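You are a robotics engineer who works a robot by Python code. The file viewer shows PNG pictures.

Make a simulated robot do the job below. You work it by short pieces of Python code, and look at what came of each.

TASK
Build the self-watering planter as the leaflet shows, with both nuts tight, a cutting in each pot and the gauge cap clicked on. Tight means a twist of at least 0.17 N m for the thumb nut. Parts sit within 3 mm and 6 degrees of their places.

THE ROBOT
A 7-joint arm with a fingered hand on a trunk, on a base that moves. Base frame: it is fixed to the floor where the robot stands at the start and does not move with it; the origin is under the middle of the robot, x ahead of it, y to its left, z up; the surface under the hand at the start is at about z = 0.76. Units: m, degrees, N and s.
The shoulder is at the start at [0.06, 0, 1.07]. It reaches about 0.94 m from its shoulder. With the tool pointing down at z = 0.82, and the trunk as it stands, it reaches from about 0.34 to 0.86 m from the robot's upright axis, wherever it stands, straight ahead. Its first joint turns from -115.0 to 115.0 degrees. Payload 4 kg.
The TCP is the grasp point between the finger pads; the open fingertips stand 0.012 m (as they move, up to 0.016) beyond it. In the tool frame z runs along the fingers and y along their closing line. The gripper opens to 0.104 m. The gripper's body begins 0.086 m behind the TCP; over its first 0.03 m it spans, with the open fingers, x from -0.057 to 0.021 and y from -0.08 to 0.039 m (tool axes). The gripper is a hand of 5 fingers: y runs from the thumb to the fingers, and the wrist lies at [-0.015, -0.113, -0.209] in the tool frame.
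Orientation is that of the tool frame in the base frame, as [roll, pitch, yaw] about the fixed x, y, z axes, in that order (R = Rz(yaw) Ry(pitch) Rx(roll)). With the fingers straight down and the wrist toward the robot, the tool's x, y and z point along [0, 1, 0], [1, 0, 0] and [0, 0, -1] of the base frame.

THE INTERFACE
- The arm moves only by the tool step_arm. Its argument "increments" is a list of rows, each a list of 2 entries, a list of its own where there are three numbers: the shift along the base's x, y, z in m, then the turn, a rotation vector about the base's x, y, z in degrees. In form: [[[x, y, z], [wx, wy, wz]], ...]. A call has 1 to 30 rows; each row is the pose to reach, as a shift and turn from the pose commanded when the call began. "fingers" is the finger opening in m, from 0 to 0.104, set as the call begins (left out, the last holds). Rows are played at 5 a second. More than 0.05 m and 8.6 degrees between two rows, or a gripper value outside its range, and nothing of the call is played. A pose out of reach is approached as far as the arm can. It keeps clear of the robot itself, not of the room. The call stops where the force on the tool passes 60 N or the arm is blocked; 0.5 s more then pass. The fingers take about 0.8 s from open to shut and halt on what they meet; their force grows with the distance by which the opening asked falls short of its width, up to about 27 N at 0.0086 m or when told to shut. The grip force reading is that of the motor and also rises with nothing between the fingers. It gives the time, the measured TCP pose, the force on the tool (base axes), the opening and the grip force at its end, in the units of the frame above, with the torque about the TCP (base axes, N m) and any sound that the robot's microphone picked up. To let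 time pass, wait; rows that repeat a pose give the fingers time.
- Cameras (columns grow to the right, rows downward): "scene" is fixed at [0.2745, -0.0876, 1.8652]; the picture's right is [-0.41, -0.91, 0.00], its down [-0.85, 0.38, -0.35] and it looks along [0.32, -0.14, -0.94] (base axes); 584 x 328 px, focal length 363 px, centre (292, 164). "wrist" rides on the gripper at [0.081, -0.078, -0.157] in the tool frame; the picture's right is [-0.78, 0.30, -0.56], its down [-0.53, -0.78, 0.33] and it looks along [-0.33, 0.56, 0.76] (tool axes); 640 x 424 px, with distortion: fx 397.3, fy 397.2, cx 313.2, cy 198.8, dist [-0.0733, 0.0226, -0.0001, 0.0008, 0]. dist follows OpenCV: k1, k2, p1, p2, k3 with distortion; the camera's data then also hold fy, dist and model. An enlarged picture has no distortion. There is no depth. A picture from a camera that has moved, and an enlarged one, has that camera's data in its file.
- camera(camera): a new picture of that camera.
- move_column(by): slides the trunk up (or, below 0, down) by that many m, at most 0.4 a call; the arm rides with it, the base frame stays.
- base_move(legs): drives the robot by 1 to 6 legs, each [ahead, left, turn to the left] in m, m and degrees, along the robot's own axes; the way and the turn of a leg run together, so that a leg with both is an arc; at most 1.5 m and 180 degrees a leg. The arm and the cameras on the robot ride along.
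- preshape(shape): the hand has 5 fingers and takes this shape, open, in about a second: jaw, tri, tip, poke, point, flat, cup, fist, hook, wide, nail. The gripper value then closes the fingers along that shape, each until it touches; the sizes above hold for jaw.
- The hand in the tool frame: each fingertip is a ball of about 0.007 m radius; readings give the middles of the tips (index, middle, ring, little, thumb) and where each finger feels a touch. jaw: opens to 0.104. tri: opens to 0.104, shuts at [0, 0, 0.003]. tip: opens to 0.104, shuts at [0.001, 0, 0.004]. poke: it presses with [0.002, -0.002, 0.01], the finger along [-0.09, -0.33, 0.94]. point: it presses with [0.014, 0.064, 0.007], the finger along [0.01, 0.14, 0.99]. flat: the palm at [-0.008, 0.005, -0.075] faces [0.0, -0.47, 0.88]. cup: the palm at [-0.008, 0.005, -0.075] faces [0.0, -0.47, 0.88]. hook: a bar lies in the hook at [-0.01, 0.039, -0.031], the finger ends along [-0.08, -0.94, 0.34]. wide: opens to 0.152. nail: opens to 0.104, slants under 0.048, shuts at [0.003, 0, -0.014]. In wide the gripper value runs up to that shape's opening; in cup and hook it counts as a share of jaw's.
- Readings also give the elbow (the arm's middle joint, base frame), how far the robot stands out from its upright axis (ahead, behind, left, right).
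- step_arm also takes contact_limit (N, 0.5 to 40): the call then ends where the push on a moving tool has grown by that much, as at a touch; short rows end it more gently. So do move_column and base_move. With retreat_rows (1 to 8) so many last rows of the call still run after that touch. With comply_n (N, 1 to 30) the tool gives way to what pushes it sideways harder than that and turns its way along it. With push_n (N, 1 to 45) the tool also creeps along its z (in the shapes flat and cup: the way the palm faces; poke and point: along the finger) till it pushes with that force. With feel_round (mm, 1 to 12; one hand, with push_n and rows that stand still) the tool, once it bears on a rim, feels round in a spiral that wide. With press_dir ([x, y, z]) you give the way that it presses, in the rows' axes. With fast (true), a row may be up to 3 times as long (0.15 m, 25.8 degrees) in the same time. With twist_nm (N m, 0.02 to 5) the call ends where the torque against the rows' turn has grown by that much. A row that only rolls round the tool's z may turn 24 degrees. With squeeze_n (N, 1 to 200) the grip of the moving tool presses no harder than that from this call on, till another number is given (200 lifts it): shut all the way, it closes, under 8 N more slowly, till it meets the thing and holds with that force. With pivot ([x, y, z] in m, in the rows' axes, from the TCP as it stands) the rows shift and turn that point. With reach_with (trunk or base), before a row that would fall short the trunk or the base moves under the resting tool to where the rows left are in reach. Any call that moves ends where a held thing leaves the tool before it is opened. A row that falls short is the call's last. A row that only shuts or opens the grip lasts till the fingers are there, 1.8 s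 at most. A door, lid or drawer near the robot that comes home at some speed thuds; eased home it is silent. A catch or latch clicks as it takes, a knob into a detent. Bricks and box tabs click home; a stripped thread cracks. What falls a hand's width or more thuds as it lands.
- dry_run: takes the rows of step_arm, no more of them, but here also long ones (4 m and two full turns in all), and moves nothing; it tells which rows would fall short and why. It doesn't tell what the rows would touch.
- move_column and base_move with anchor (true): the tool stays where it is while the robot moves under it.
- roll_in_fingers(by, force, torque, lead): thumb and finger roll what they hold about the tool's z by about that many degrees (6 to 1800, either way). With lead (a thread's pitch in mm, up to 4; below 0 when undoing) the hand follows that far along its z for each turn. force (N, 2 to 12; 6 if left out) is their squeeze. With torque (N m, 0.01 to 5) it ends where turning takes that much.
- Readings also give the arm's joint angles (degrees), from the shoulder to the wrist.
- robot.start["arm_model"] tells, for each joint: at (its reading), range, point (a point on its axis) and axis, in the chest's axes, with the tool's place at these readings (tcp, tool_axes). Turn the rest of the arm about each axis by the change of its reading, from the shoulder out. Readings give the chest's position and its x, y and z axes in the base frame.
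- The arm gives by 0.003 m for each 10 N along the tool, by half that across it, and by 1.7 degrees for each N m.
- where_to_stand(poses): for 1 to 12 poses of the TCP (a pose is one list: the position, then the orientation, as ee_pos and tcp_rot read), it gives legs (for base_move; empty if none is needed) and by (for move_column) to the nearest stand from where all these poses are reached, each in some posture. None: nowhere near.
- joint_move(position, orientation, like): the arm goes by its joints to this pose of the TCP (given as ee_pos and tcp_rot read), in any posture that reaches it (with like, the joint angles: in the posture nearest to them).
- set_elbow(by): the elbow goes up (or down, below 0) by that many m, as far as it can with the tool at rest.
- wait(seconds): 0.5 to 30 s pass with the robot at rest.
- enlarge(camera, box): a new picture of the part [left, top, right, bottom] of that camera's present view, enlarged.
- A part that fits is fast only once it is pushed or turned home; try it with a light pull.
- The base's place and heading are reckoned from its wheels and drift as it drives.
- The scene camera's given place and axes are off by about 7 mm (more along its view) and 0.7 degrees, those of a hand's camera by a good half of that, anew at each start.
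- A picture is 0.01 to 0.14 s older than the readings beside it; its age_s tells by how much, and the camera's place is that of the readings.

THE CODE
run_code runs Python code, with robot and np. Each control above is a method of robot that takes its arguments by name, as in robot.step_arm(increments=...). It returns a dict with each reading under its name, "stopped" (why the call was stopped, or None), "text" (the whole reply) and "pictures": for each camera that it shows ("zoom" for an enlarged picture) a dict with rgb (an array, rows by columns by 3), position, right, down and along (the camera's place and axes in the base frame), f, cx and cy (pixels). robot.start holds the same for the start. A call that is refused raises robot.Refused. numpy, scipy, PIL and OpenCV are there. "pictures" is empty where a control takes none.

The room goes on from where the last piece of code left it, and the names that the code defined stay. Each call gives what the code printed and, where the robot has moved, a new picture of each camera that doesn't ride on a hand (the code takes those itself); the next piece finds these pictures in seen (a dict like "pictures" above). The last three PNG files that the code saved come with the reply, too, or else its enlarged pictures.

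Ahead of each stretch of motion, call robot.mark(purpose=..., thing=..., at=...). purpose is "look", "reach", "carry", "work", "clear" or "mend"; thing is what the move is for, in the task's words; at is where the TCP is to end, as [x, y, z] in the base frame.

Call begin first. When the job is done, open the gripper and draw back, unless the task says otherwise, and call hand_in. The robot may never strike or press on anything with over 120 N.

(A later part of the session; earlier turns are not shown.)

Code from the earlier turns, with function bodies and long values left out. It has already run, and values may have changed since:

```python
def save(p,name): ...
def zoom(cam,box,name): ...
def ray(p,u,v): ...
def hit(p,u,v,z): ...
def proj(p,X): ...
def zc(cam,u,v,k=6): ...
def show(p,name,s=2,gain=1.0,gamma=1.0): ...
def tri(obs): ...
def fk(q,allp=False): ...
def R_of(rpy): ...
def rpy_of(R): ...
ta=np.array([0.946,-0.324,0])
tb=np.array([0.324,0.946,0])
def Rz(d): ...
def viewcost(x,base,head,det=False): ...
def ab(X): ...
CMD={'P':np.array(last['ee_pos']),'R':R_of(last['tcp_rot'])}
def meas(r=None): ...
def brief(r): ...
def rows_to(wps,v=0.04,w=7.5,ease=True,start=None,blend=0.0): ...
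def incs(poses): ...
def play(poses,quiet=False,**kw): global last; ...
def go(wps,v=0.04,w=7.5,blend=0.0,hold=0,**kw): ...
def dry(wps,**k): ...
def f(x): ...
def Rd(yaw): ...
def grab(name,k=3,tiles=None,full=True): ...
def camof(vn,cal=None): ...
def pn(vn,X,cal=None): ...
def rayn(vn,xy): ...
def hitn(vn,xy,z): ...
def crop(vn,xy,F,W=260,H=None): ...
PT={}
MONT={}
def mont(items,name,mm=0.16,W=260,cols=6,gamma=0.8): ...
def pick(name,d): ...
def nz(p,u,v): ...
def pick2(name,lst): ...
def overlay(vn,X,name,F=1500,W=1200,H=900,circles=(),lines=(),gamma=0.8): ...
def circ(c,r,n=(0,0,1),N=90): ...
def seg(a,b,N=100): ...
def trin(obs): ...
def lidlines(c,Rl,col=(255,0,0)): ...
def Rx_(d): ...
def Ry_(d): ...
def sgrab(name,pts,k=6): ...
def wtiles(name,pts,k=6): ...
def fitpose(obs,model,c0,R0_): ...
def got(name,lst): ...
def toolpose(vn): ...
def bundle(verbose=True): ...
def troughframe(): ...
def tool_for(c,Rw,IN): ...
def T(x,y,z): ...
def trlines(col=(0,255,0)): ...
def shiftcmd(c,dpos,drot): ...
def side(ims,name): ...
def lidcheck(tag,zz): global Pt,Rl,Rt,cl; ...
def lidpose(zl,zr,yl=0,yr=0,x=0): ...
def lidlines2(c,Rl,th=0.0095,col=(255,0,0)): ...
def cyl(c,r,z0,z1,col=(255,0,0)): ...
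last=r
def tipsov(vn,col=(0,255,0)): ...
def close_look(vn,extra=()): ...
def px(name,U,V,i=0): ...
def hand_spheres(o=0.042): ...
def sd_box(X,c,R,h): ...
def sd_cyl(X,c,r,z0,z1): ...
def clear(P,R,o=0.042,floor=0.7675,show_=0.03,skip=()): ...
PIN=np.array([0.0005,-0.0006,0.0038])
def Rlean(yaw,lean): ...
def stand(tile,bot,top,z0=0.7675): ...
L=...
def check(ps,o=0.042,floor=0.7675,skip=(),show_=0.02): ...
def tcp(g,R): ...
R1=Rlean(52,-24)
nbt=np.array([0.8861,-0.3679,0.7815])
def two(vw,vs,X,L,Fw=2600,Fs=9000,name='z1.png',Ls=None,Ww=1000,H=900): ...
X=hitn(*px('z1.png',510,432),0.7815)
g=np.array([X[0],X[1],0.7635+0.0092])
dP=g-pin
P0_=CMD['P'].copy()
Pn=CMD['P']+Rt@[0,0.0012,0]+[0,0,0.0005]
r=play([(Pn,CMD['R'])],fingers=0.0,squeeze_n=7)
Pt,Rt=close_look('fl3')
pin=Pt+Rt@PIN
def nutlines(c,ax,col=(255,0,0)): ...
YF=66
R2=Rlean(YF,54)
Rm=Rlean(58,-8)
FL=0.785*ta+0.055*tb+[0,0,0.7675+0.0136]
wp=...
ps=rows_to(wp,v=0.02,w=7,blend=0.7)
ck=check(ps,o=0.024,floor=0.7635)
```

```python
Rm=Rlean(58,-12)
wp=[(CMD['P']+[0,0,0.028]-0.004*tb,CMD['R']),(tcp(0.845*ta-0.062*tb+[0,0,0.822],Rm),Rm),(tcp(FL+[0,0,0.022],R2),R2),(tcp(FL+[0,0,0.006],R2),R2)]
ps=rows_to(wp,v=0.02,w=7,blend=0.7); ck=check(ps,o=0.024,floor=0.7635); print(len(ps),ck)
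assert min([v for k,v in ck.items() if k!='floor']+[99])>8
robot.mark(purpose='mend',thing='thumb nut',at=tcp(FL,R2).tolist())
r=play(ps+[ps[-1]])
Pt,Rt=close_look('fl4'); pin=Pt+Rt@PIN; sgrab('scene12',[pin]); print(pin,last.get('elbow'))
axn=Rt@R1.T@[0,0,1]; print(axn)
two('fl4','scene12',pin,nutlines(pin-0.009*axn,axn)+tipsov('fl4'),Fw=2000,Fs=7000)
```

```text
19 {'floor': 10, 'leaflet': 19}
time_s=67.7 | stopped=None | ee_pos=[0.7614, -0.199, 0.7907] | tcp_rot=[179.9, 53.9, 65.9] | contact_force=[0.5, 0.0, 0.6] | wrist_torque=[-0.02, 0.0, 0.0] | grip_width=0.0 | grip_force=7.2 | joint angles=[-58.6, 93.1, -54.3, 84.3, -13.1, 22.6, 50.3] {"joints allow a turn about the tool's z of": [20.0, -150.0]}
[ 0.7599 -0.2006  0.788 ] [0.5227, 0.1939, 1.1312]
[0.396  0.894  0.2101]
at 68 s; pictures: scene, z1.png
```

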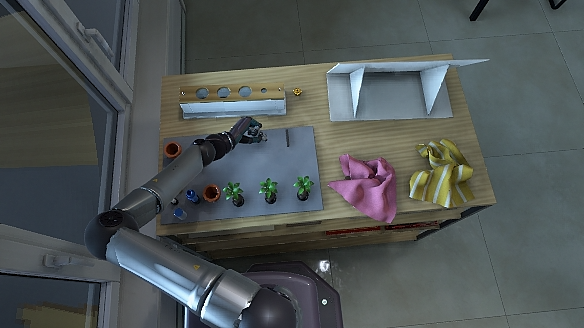

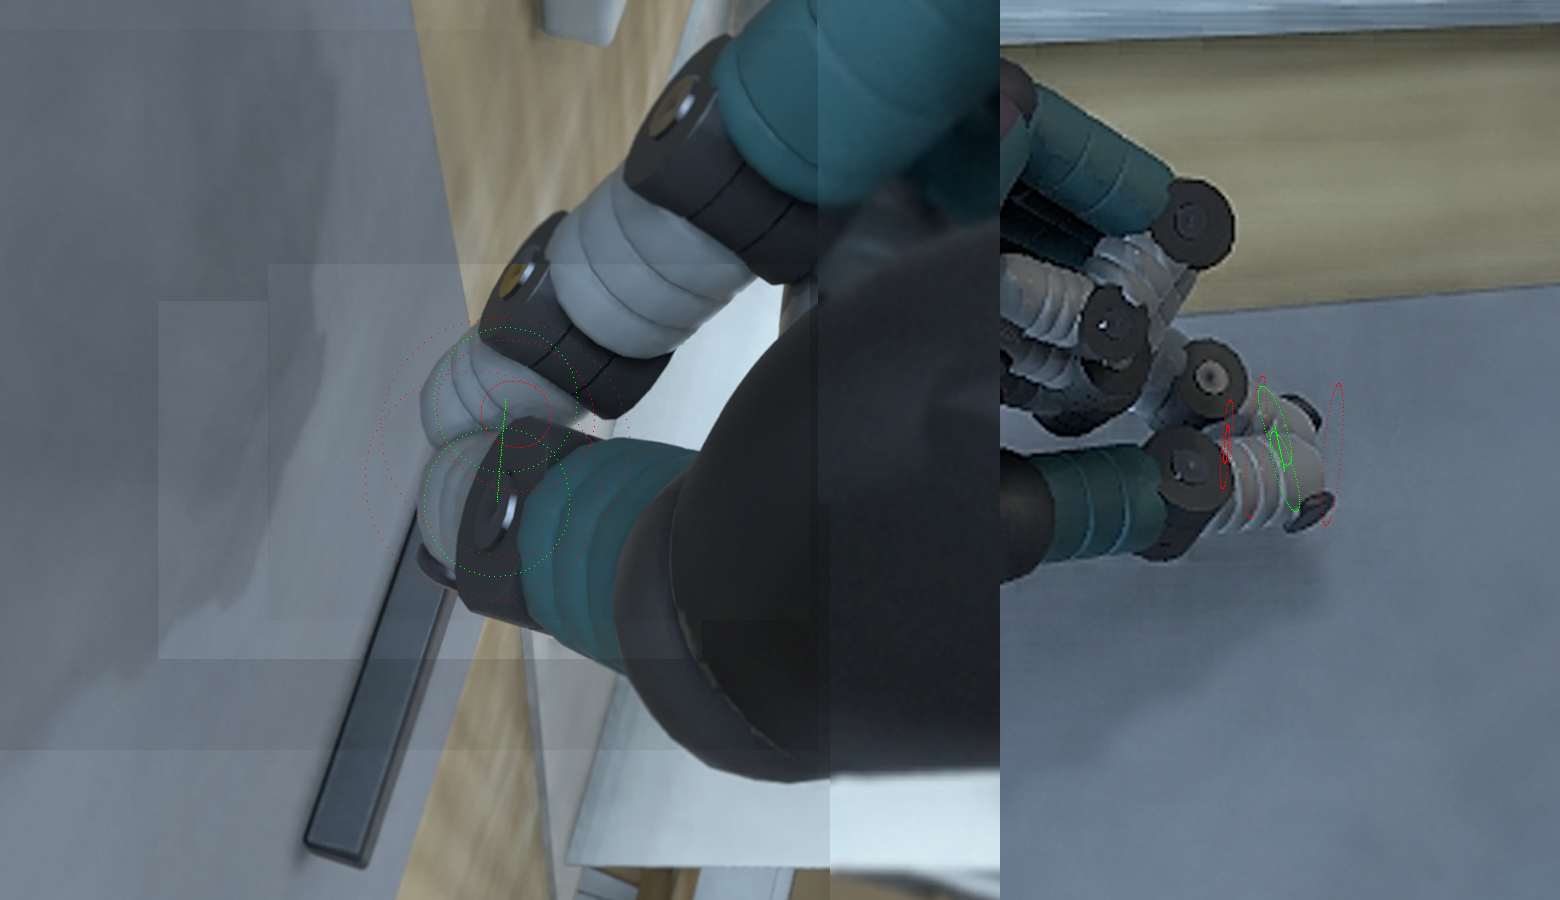

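```python
sgrab('scene13',[g,PT['nut1'],PT['pot1']])
a=overlay('scene13',g,None,F=9000,W=600,H=600,lines=nutlines(nbt-[0,0,0.018],[0,0,1])+trlines())
b=overlay('scene13',PT['nut1'],None,F=3000,W=900,H=600,lines=L,gamma=0.7)
side([a,b],'z1.png'); MONT['z1.png']=[('scene13',None,pn('scene13',g),9000,300,300)]
```

```text
at 68 s; pictures: z1.png
```

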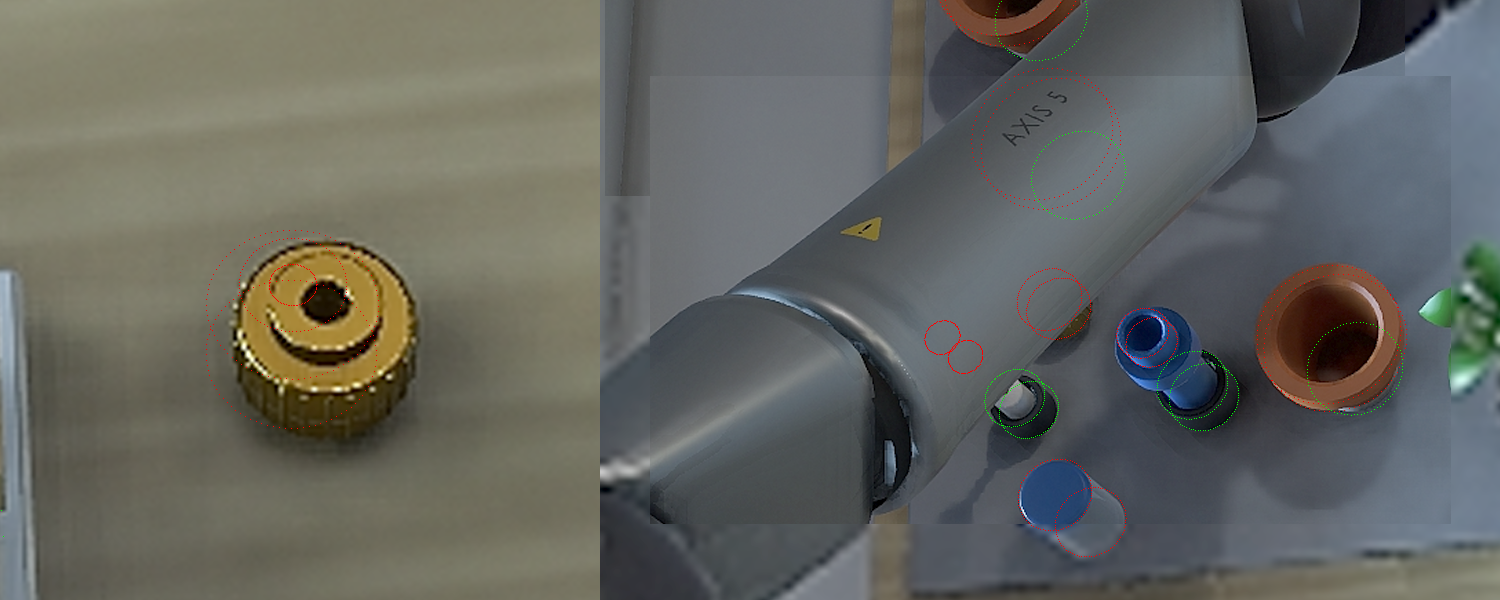

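```python
nbt=hitn(*px('z1.png',326,300),0.7815); g=np.array([nbt[0]+0.0022,nbt[1]-0.0008,0.7725]); print(nbt,g)
R1=Rlean(52,-22)
wp=[(CMD['P']+[0,0,0.016],CMD['R']),(tcp(0.845*ta-0.062*tb+[0,0,0.822],Rm),Rm),(tcp(g+[0,0,0.032],R1),R1),(tcp(g+[0,0,0.012],R1),R1)]
ps=rows_to(wp,v=0.024,w=7.5,blend=0.6); ck=check(ps,floor=0.7635); print(len(ps),ck)
assert min([v for k,v in ck.items() if k!='floor']+[99])>8
robot.mark(purpose='mend',thing='thumb nut',at=tcp(g,R1).tolist())
r=play(ps+[ps[-1]],fingers=0.044)
Pt,Rt=close_look('fl5',[g]); sgrab('scene14',[g]); pin=Pt+Rt@PIN; print(pin)
two('fl5','scene14',g+[0,0,0.008],nutlines([pin[0],pin[1],0.7635],[0,0,1])+tipsov('fl5'))
```

```text
[ 0.8822 -0.3711  0.7815] [ 0.8844 -0.3719  0.7725]
17 {'trough': 15, 'floor': 12}
time_s=73.1 | stopped=None | ee_pos=[0.8818, -0.373, 0.7886] | tcp_rot=[-179.9, -22.2, 52.1] | contact_force=[0.0, -0.8, 0.2] | wrist_torque=[-0.03, -0.03, 0.01] | grip_width=0.0417 | grip_force=0.0 | joint angles=[35.2, 85.1, 40.2, 55.7, -45.5, 12.3, 26.1] {"joints allow a turn about the tool's z of": [80.0, -60.0]}
[ 0.8833 -0.3734  0.7851]
at 73 s; pictures: scene, z1.png
```

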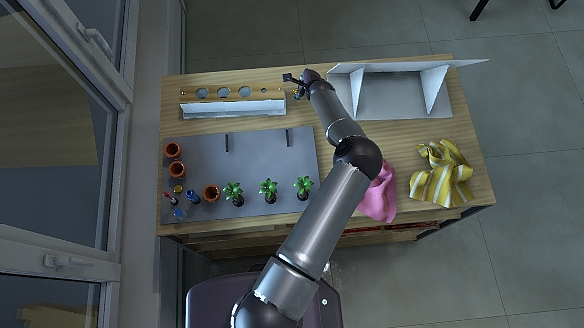

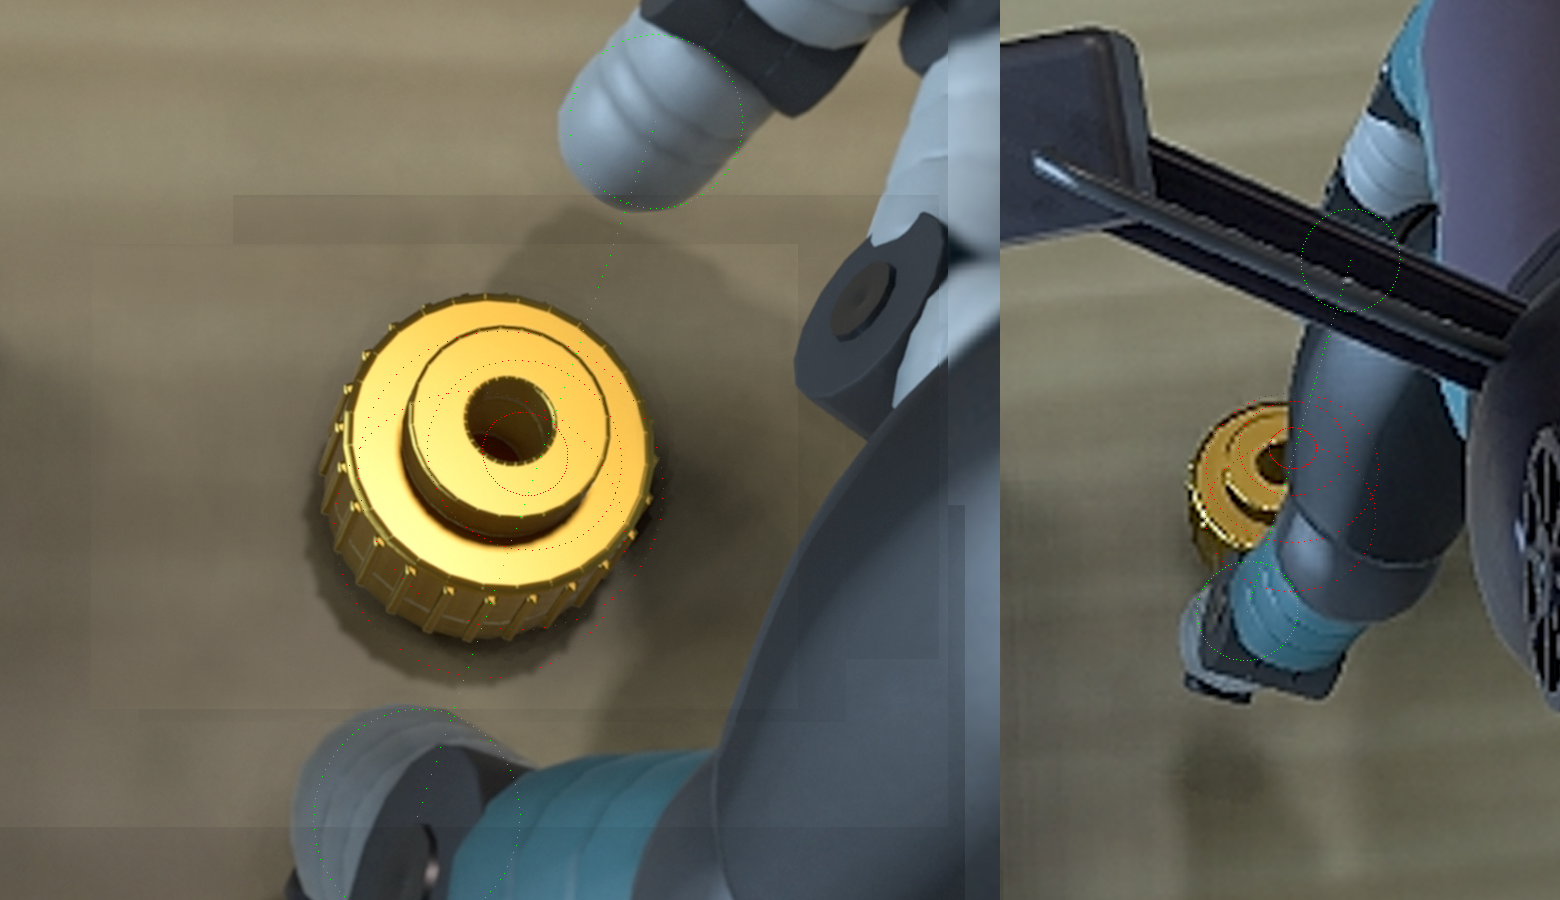

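```python
X=hitn(*px('z1.png',510,420),0.7815); dP=np.array([X[0],X[1],0.7725])-pin+Rt@[0,0.0005,0]; print(X,dP)
P0_=CMD['P'].copy()
ps=[(P0_+dP*[1,1,0]-[0,0,z],CMD['R']) for z in (0.003,0.007,0.010,0.012,0.0135,0.015,0.0165,0.018,0.018)]
r=play(ps,contact_limit=2.5)
Pt,Rt=close_look('fl6',[g]); sgrab('scene15',[g]); pin=Pt+Rt@PIN; print(pin)
two('fl6','scene15',pin,nutlines([pin[0],pin[1],pin[2]-0.0085],[0,0,1])+tipsov('fl6'))
```

```text
[ 0.8862 -0.3731  0.7815] [ 0.0033 -0.     -0.0126]
time_s=75.5 | stopped=stopped in row 9: the force on the tool changed by as much as was asked; the commanded pose now lies on the row's line, as far along as the tool got | ee_pos=[0.8846, -0.3739, 0.7732] | tcp_rot=[-179.8, -22.2, 52.1] | contact_force=[0.5, 0.2, 1.1] | wrist_torque=[-0.03, 0.0, -0.02] | grip_width=0.0444 | grip_force=0.0 | joint angles=[34.5, 87.6, 40.6, 53.1, -45.4, 12.3, 24.8] {'touch': [None, None, None, None, [-0.0058, -0.0316, 0.0115]], "joints allow a turn about the tool's z of": [70.0, -50.0], 'stopped in row 9': "the force on the tool changed by as much as was asked; the commanded pose now lies on the row's line, as far along as the tool got"}
[ 0.8861 -0.3711  0.7683]
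at 75 s; pictures: scene, z1.png
```

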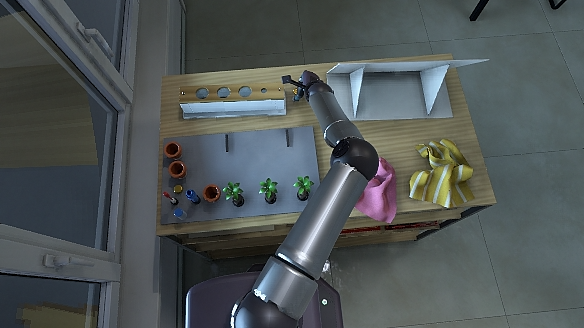

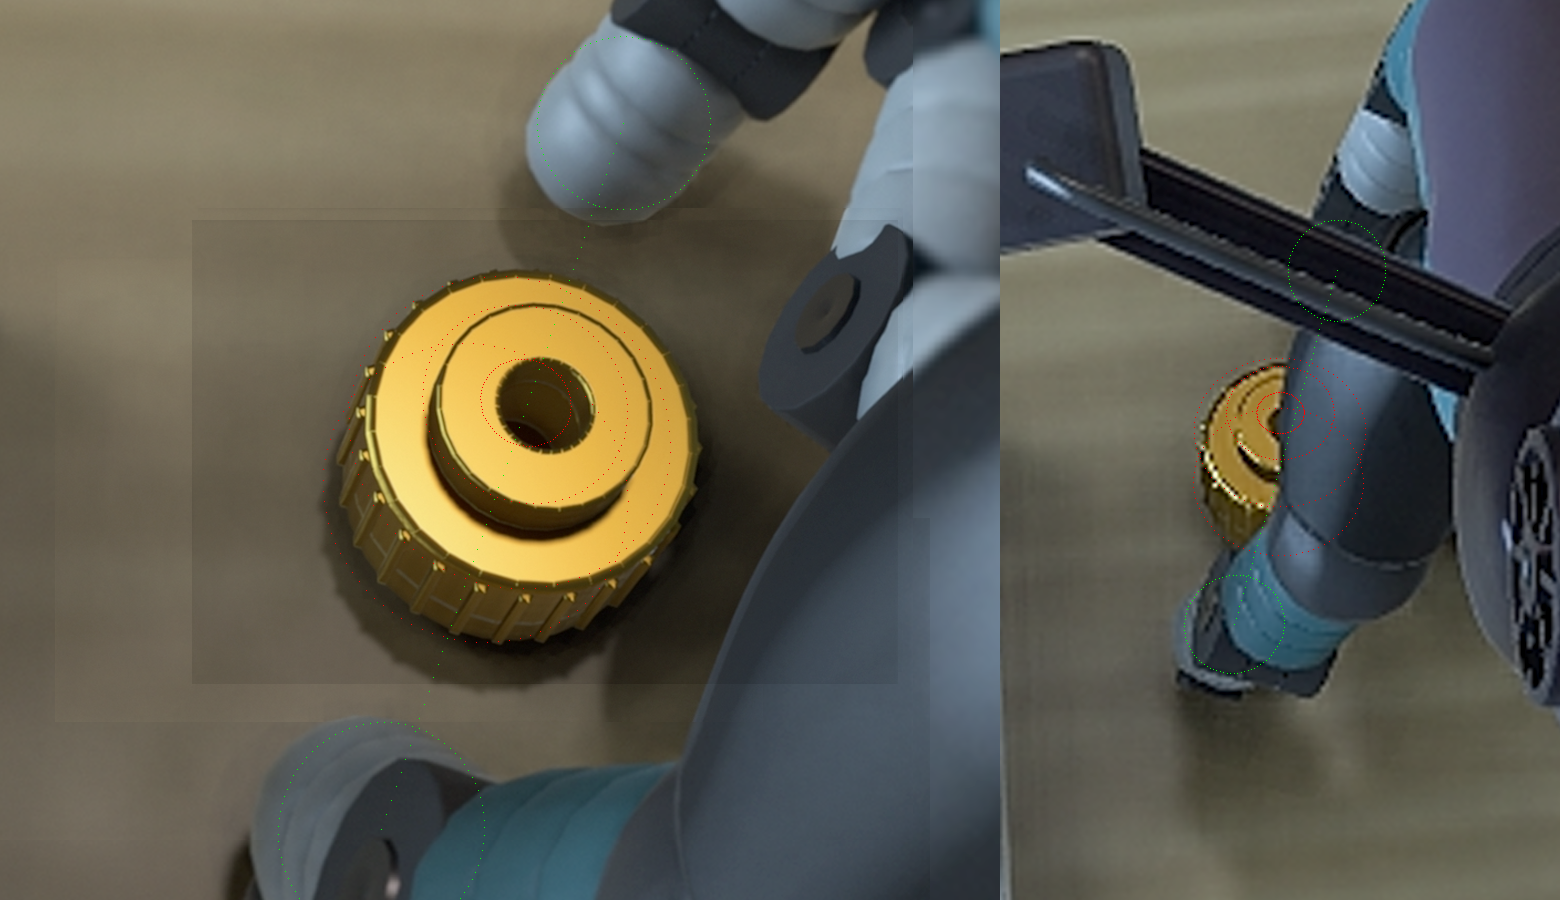

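```python
ex=Rd(52)[:,0]
Pn=CMD['P']-0.0012*ex+[0,0,0.0003]
r=play([(Pn,CMD['R'])]*2,quiet=True)
r=play([(Pn,CMD['R'])],fingers=0.0,squeeze_n=8); print(r['fingertips'])
Pt,Rt=close_look('fl7'); pin=Pt+Rt@PIN; print(pin)
overlay('fl7',pin,'z1.png',F=2600,W=1000,H=900,lines=nutlines(pin-[0,0,0.009],[0,0,1])+tipsov('fl7'));
```

```text
time_s=78.1 | stopped=None | ee_pos=[0.8843, -0.3744, 0.7735] | tcp_rot=[-179.9, -22.2, 52.1] | contact_force=[-0.3, 0.2, 0.5] | wrist_torque=[-0.02, 0.04, 0.02] | grip_width=0.0178 | grip_force=7.8 | joint angles=[34.5, 87.5, 40.7, 53.1, -45.4, 12.3, 24.8] {'mean force': [-0.06, -0.02, 0.24], 'touch': [[-0.0002, 0.0105, 0.0043], None, None, None, [0.0005, -0.0137, 0.0037]], "joints allow a turn about the tool's z of": [70.0, -50.0]}
[[0.0015, 0.015, 0.004], [-0.0087, -0.0031, -0.0547], [-0.0242, -0.0077, -0.061], [-0.0358, -0.0076, -0.0686], [0.0006, -0.0192, 0.003]]
[ 0.8857 -0.3716  0.7686]
at 78 s; pictures: scene, z1.png
```

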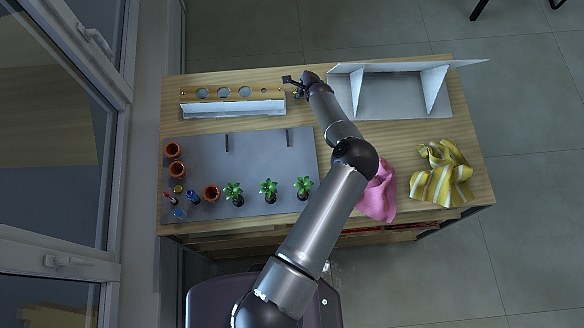

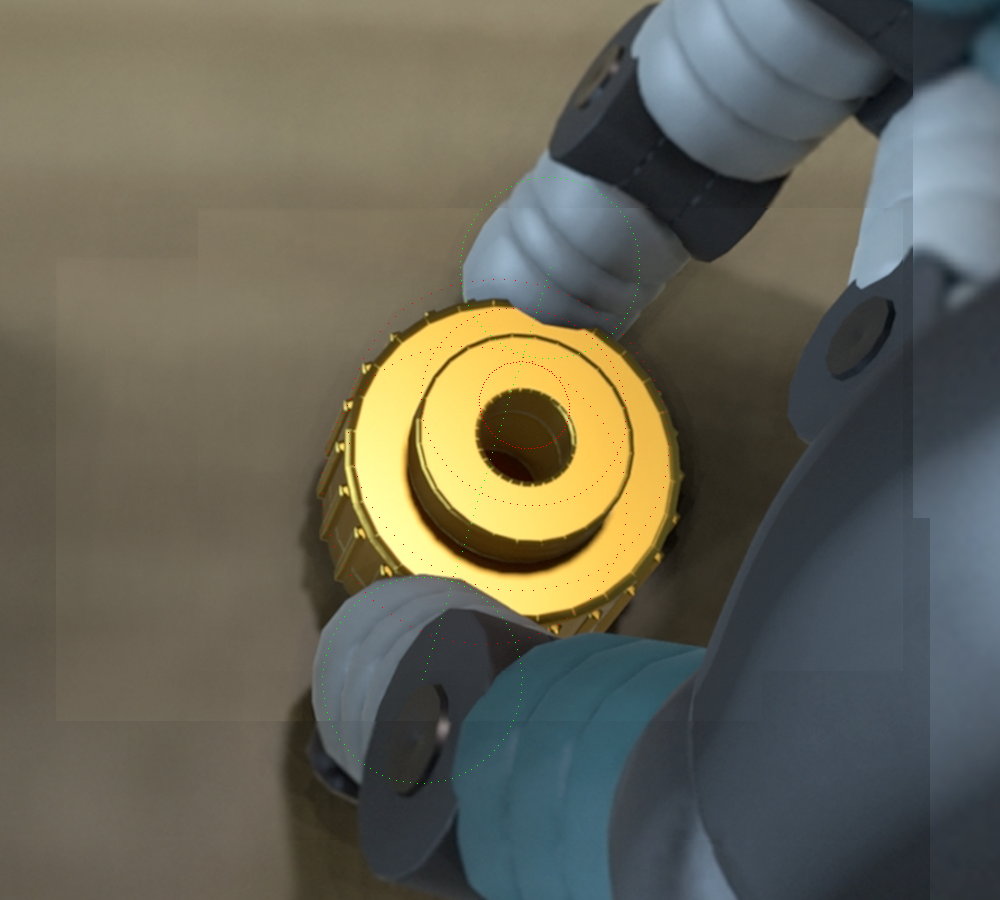

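```python
robot.mark(purpose='mend',thing='thumb nut',at=tcp(FL,R2).tolist())
RGR=Rt.copy(); P=CMD['P'].copy()
r=play([(P+[0,0,z],CMD['R']) for z in (0.003,0.009,0.018,0.028)])
assert r['grip_width']>0.015 and not r['stopped']
wp=[(tcp(0.845*ta-0.062*tb+[0,0,0.822],Rm),Rm),(tcp(FL+[0,0,0.022],R2),R2),(tcp(FL+[0,0,0.006],R2),R2)]
ps=rows_to(wp,v=0.02,w=7,blend=0.7); ck=check(ps,o=0.024,floor=0.7635); print(len(ps),ck)
assert min([v for k,v in ck.items() if k!='floor']+[99])>8
r=play(ps+[ps[-1]])
Pt,Rt=close_look('fl8'); pin=Pt+Rt@PIN; sgrab('scene16',[pin]); print(pin,last.get('elbow'))
axn=Rt@RGR.T@[0,0,1]; print(axn)
two('fl8','scene16',pin,nutlines(pin-0.009*axn+Rt@[0,-0.0015,0],axn)+tipsov('fl8'),Fw=2000,Fs=9000)
```

```text
time_s=79.4 | stopped=None | ee_pos=[0.8847, -0.3736, 0.8006] | tcp_rot=[-179.9, -22.1, 52.1] | contact_force=[0.5, -0.1, -1.1] | wrist_torque=[-0.02, 0.02, -0.02] | grip_width=0.0178 | grip_force=7.8 | joint angles=[34.9, 83.5, 39.9, 56.1, -44.4, 13.1, 26.1] {'touch': [[0.0005, 0.0102, 0.0046], None, None, None, [0.0002, -0.014, 0.0034]], "joints allow a turn about the tool's z of": [80.0, -60.0]}
18 {'floor': 15}
time_s=84.1 | stopped=None | ee_pos=[0.7606, -0.198, 0.7874] | tcp_rot=[179.7, 54.0, 65.9] | contact_force=[0.3, -0.3, -1.1] | wrist_torque=[-0.04, 0.0, 0.01] | grip_width=0.0177 | grip_force=8.2 | joint angles=[-59.4, 95.1, -55.8, 83.6, -8.0, 22.7, 47.2] {'touch': [[-0.0003, 0.0098, 0.0036], None, None, None, [0.0011, -0.0138, 0.0034]], "joints allow a turn about the tool's z of": [20.0, -150.0]}
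[ 0.7597 -0.2003  0.7846] [0.5171, 0.1981, 1.1234]
[0.3915 0.8888 0.2388]
at 84 s; pictures: scene, z1.png
```

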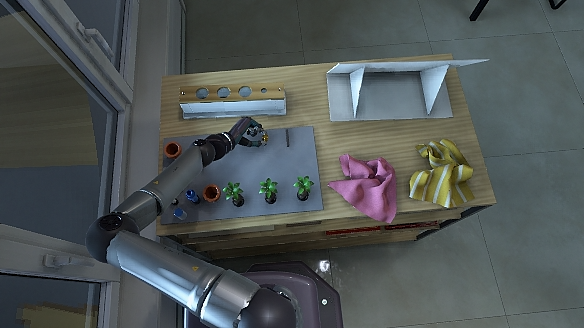

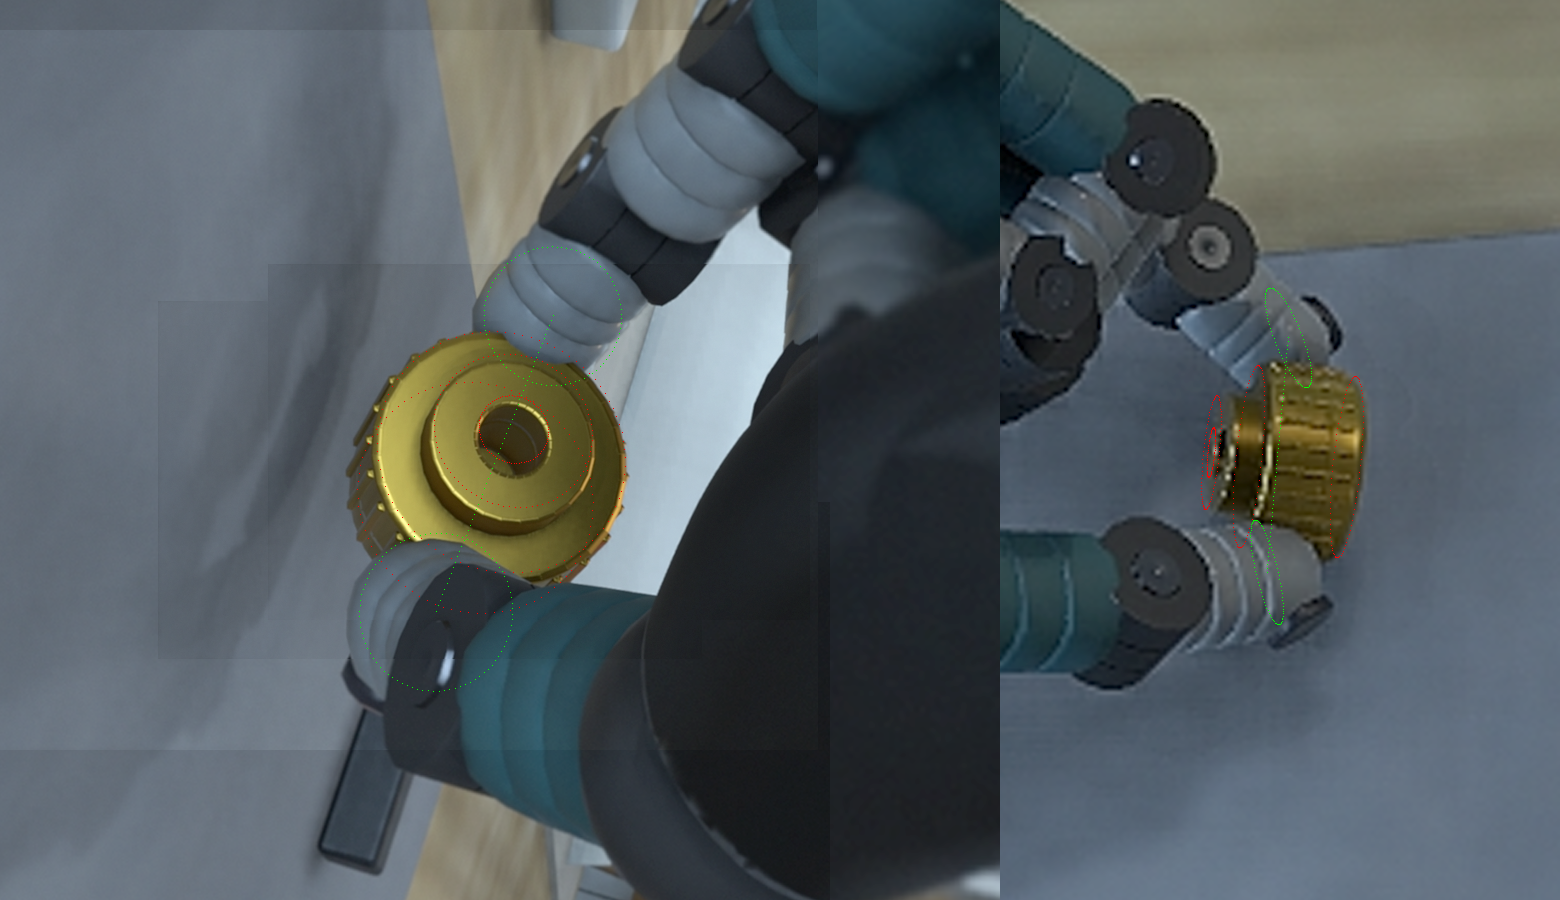

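```python
P=CMD['P'].copy()
r=play([(P-[0,0,z],CMD['R']) for z in (0.0015,0.003,0.0045,0.006,0.0075,0.009,0.0105,0.0105)],contact_limit=2.0)
print(r['stopped'])
if r['stopped']:
    r=play([(CMD['P'],CMD['R'])],fingers=0.034)
Pt,Rt=close_look('fl9'); pin=Pt+Rt@PIN; sgrab('scene17',[pin]); print(pin,last['fingertips'])
axh=axn*[1,1,0]/np.linalg.norm(axn[:2]); nc=np.array([pin[0],pin[1],0.7675+0.0122])
two('fl9','scene17',pin,nutlines(nc-0.0065*axh,axh)+tipsov('fl9'),Fw=2000,Fs=9000)
```

```text
time_s=86.0 | stopped=stopped in row 7: the force on the tool changed by as much as was asked; the commanded pose now lies on the row's line, as far along as the tool got | ee_pos=[0.7624, -0.1982, 0.7821] | tcp_rot=[179.7, 54.0, 65.9] | contact_force=[0.1, -0.2, 0.1] | wrist_torque=[-0.02, 0.02, -0.03] | grip_width=0.0177 | grip_force=8.0 | joint angles=[-59.1, 95.9, -55.7, 82.6, -7.9, 23.1, 47.5] {'touch': [[0.001, 0.0109, 0.0041], None, None, None, [-0.0003, -0.0128, 0.0032]], "joints allow a turn about the tool's z of": [10.0, -140.0], 'stopped in row 7': "the force on the tool changed by as much as was asked; the commanded pose now lies on the row's line, as far along as the tool got"}
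stopped in row 7: the force on the tool changed by as much as was asked; the commanded pose now lies on the row's line, as far along as the tool got
time_s=87.4 | stopped=None | ee_pos=[0.7626, -0.198, 0.7823] | tcp_rot=[179.7, 54.0, 65.9] | contact_force=[-0.9, 0.5, 0.5] | wrist_torque=[-0.02, 0.03, -0.03] | grip_width=0.0365 | grip_force=0.1 | joint angles=[-59.2, 95.8, -55.7, 82.6, -7.9, 23.1, 47.5] {'mean force': [-0.07, 0.23, 0.01], "joints allow a turn about the tool's z of": [10.0, -140.0]}
[ 0.7617 -0.1995  0.7796] [[-0.0003, 0.0236, 0.0042], [-0.0095, -0.0037, -0.0478], [-0.0251, -0.0066, -0.057], [-0.0362, -0.0083, -0.0628], [0.0001, -0.0253, 0.003]]
at 87 s; pictures: scene, z1.png
```

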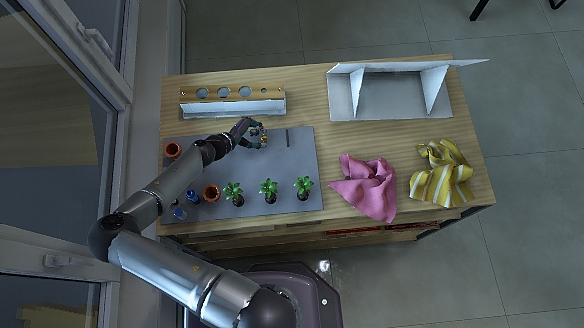

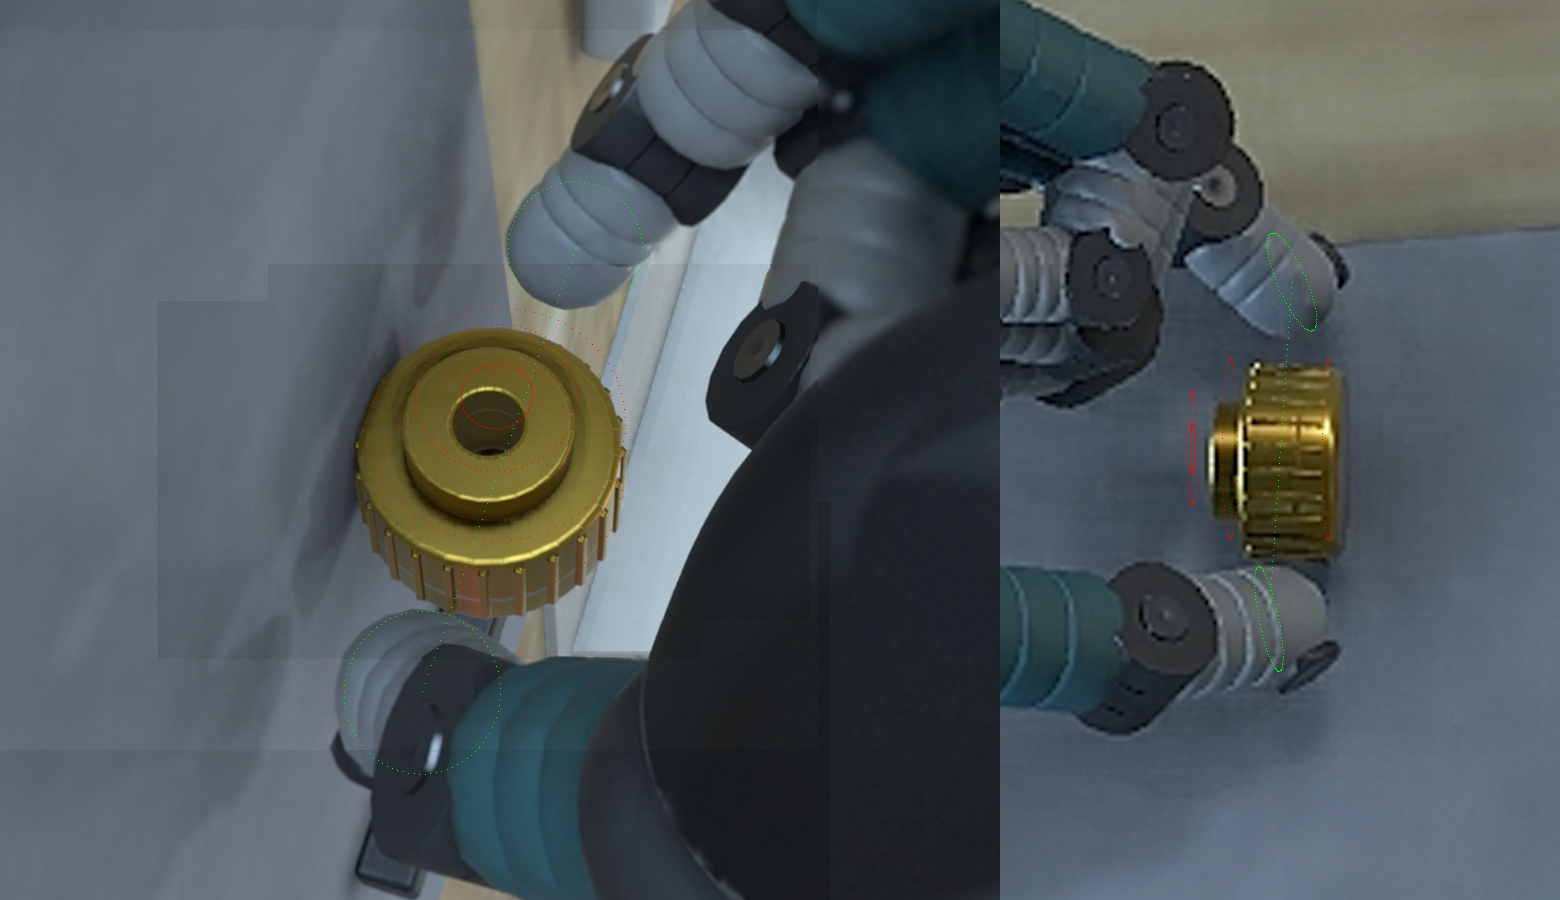

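```python
YF2=68
g2=pin-0.0022*axh+Rt@[0,-0.0008,0]; g2[2]=0.7800
R3=Rlean(YF2,-32)
p0=CMD['P']+CMD['R']@PIN; n=13
ps=[]
for i,s in enumerate(np.cumsum([0.5]+[1]*(n-2)+[0.5])/(n-1)):
    Rr=Rlean(YF+(YF2-YF)*s,54+(-32-54)*s); ps.append((tcp(p0+(g2-p0)*min(1,2*s)+[0,0,0.001*np.sin(np.pi*s)],Rr),Rr))
print(check(ps,o=0.04))
robot.mark(purpose='mend',thing='thumb nut',at=ps[-1][0].tolist())
r=play(ps+[ps[-1]],fingers=0.041)
Pt,Rt=close_look('fl10'); pin=Pt+Rt@PIN; sgrab('scene18',[pin]); print(pin,g2,last['fingertips'])
two('fl10','scene18',pin,nutlines(pin-0.0065*axh,axh)+tipsov('fl10'),Fw=2400,Fs=9000)
```

```text
{'floor': 3, 'bar': 17}
time_s=91.1 | stopped=None | ee_pos=[0.759, -0.2055, 0.7835] | tcp_rot=[180.0, -31.9, 68.1] | contact_force=[-1.0, -0.2, 0.6] | wrist_torque=[-0.01, 0.01, 0.02] | grip_width=0.0415 | grip_force=0.0 | joint angles=[21.2, 68.1, 6.3, 94.0, -66.6, -32.9, 65.0] {"joints allow a turn about the tool's z of": [190.0, -320.0]}
[ 0.7616 -0.2032  0.78  ] [ 0.7601 -0.2012  0.78  ] [[0.0005, 0.0274, 0.0049], [-0.0086, -0.0041, -0.0474], [-0.0247, -0.0072, -0.0553], [-0.0367, -0.0088, -0.0626], [0.0001, -0.0276, 0.0031]]
at 91 s; pictures: scene, z1.png
```

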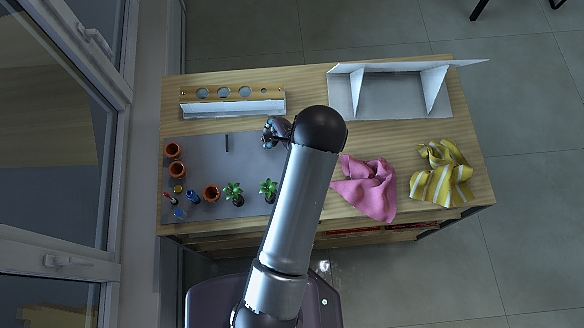

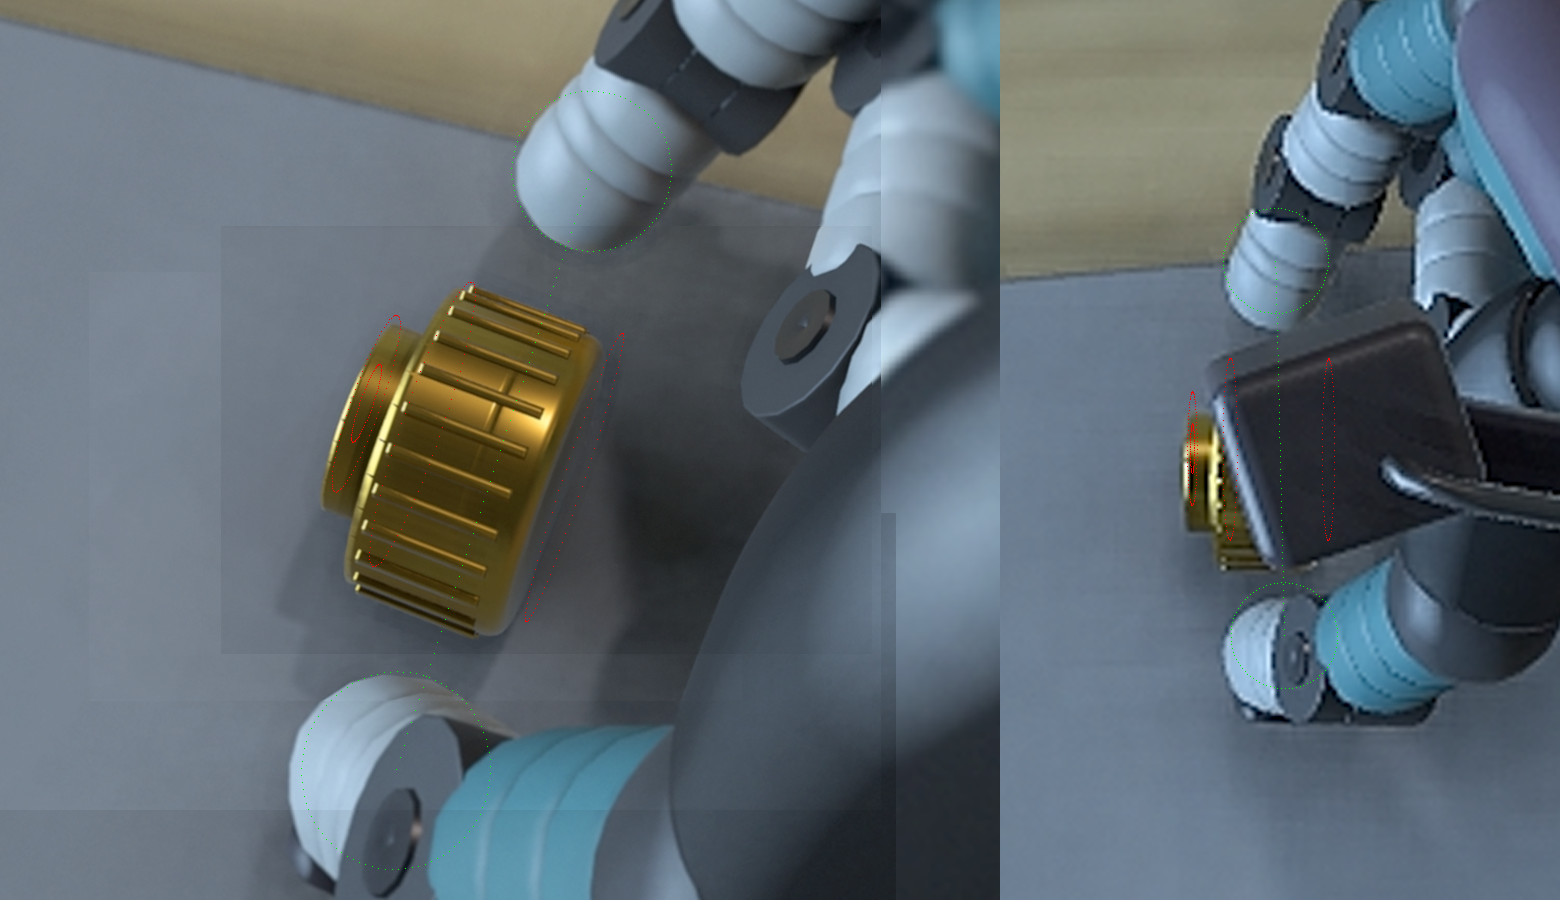

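```python
Pn=CMD['P']+0.0010*axh-[0,0,0.0012]
r=play([(Pn,CMD['R'])]*2,quiet=True)
r=play([(Pn,CMD['R'])],fingers=0.0,squeeze_n=8); print(r['fingertips'])
Pt,Rt=close_look('fl11'); pin=Pt+Rt@PIN; print(pin)
overlay('fl11',pin,'z1.png',F=2600,W=1000,H=900,lines=nutlines(pin-0.0065*axh+Rt@[0,-0.001,0],axh)+tipsov('fl11'));
```

```text
time_s=93.5 | stopped=None | ee_pos=[0.7606, -0.2049, 0.782] | tcp_rot=[180.0, -31.8, 68.1] | contact_force=[-0.5, 0.6, 0.1] | wrist_torque=[0.0, -0.01, -0.01] | grip_width=0.0233 | grip_force=7.6 | joint angles=[21.0, 68.4, 6.3, 93.9, -66.1, -32.9, 64.6] {'mean force': [-0.05, -0.02, 0.12], 'touch': [[0.0007, 0.0134, 0.003], None, None, None, [-0.0002, -0.0118, 0.0015]], "joints allow a turn about the tool's z of": [190.0, -320.0]}
[[0.0006, 0.0184, 0.0038], [-0.0084, -0.0032, -0.0543], [-0.0258, -0.0066, -0.0627], [-0.0364, -0.0079, -0.0672], [-0.0002, -0.0172, 0.0016]]
[ 0.7599 -0.2031  0.7796]
at 94 s; pictures: scene, z1.png
```

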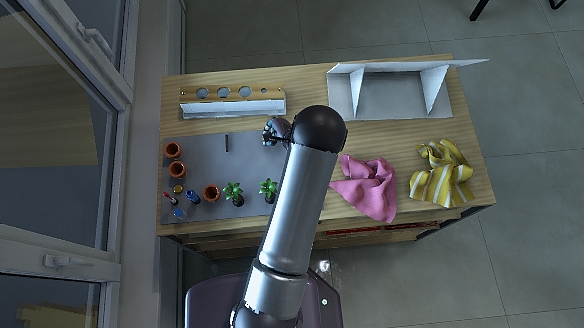

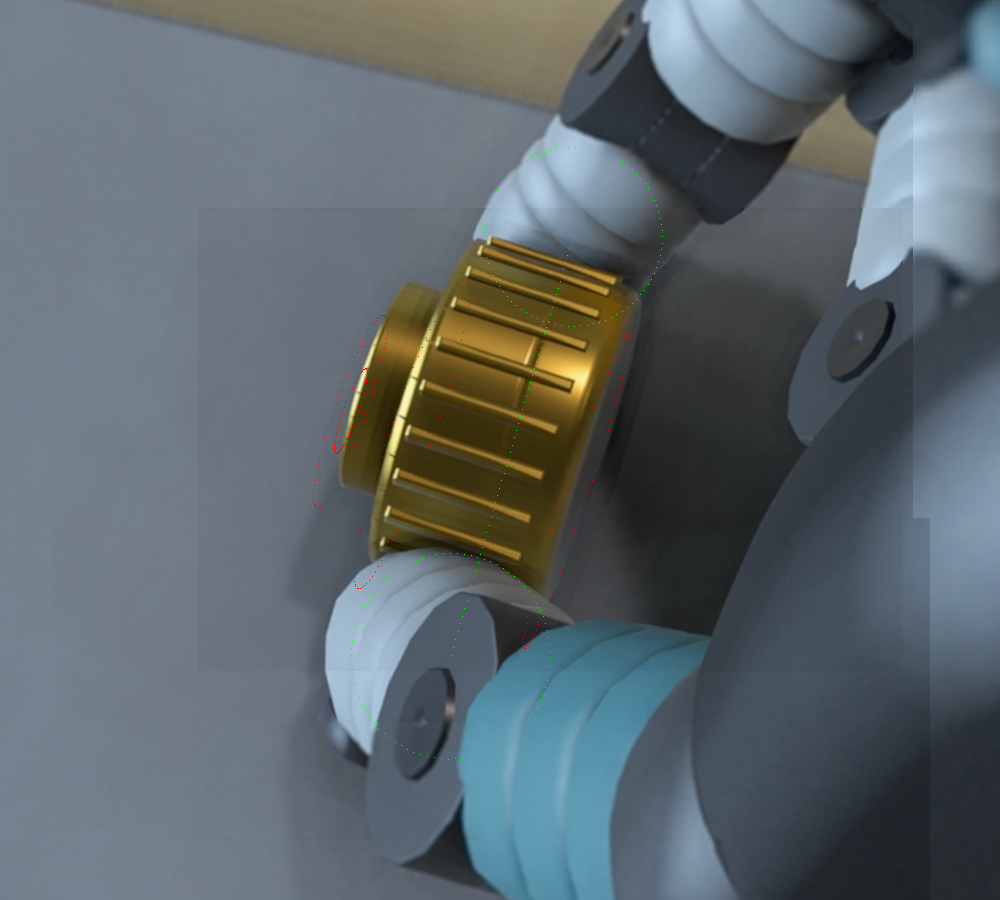

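```python
RGR=Rt.copy(); p0=CMD['P']+CMD['R']@PIN; n=13
r=play([(CMD['P']+[0,0,z],CMD['R']) for z in (0.003,0.007)],quiet=True); assert r['grip_width']>0.015 and not r['stopped']
ps=[]
for s in np.cumsum([0.5]+[1]*(n-2)+[0.5])/(n-1):
    Rr=Rlean(YF2+(YF-YF2)*s,-32+(54+32)*s); ps.append((tcp(p0+[0,0,0.007+0.004*np.sin(np.pi*s)-0.002*s],Rr),Rr))
print(check(ps,o=0.024))
robot.mark(purpose='mend',thing='thumb nut',at=(ps[-1][0]-[0,0,0.006]).tolist())
r=play(ps); assert r['grip_width']>0.015 and not r['stopped']
P=CMD['P'].copy()
r=play([(P-[0,0,z],CMD['R']) for z in (0.0015,0.003,0.0045,0.006,0.0075,0.009,0.0105,0.012,0.012)],contact_limit=2.0)
Pt,Rt=close_look('fl12'); pin=Pt+Rt@PIN; sgrab('scene19',[pin]); print(pin,last['fingertips'])
axn=Rt@RGR.T@axh; print(axn)
two('fl12','scene19',pin,nutlines(pin-0.0065*axn,axn)+tipsov('fl12'),Fw=2000,Fs=9000)
```

```text
{'floor': 8}
time_s=98.4 | stopped=None | ee_pos=[0.7638, -0.1988, 0.7874] | tcp_rot=[-179.4, 54.0, 66.5] | contact_force=[0.2, -0.6, 0.3] | wrist_torque=[-0.02, 0.0, -0.02] | grip_width=0.0227 | grip_force=8.0 | joint angles=[-59.9, 96.8, -57.6, 82.8, -1.3, 22.8, 41.8] {'touch': [[0.0011, 0.0121, 0.0027], None, None, None, [0.0002, -0.012, 0.0031]], "joints allow a turn about the tool's z of": [10.0, -140.0]}
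time_s=100.4 | stopped=stopped in row 8: the force on the tool changed by as much as was asked; the commanded pose now lies on the row's line, as far along as the tool got | ee_pos=[0.7623, -0.198, 0.7802] | tcp_rot=[-179.4, 54.0, 66.5] | contact_force=[0.4, 0.4, 0.9] | wrist_torque=[0.0, 0.0, 0.02] | grip_width=0.0225 | grip_force=8.3 | joint angles=[-59.8, 97.7, -57.4, 82.2, -1.1, 23.0, 42.3] {'touch': [[0.0002, 0.0131, 0.003], None, None, None, [-0.0009, -0.0119, 0.0032]], "joints allow a turn about the tool's z of": [10.0, -140.0], 'stopped in row 8': "the force on the tool changed by as much as was asked; the commanded pose now lies on the row's line, as far along as the tool got"}
[ 0.7623 -0.2002  0.7767] [[0.0002, 0.0166, 0.0024], [-0.0097, -0.0023, -0.0591], [-0.025, -0.0035, -0.0666], [-0.0368, -0.0043, -0.0706], [0.0002, -0.017, 0.0025]]
[ 0.0552  0.0536 -0.9971]
at 100 s; pictures: scene, z1.png
```

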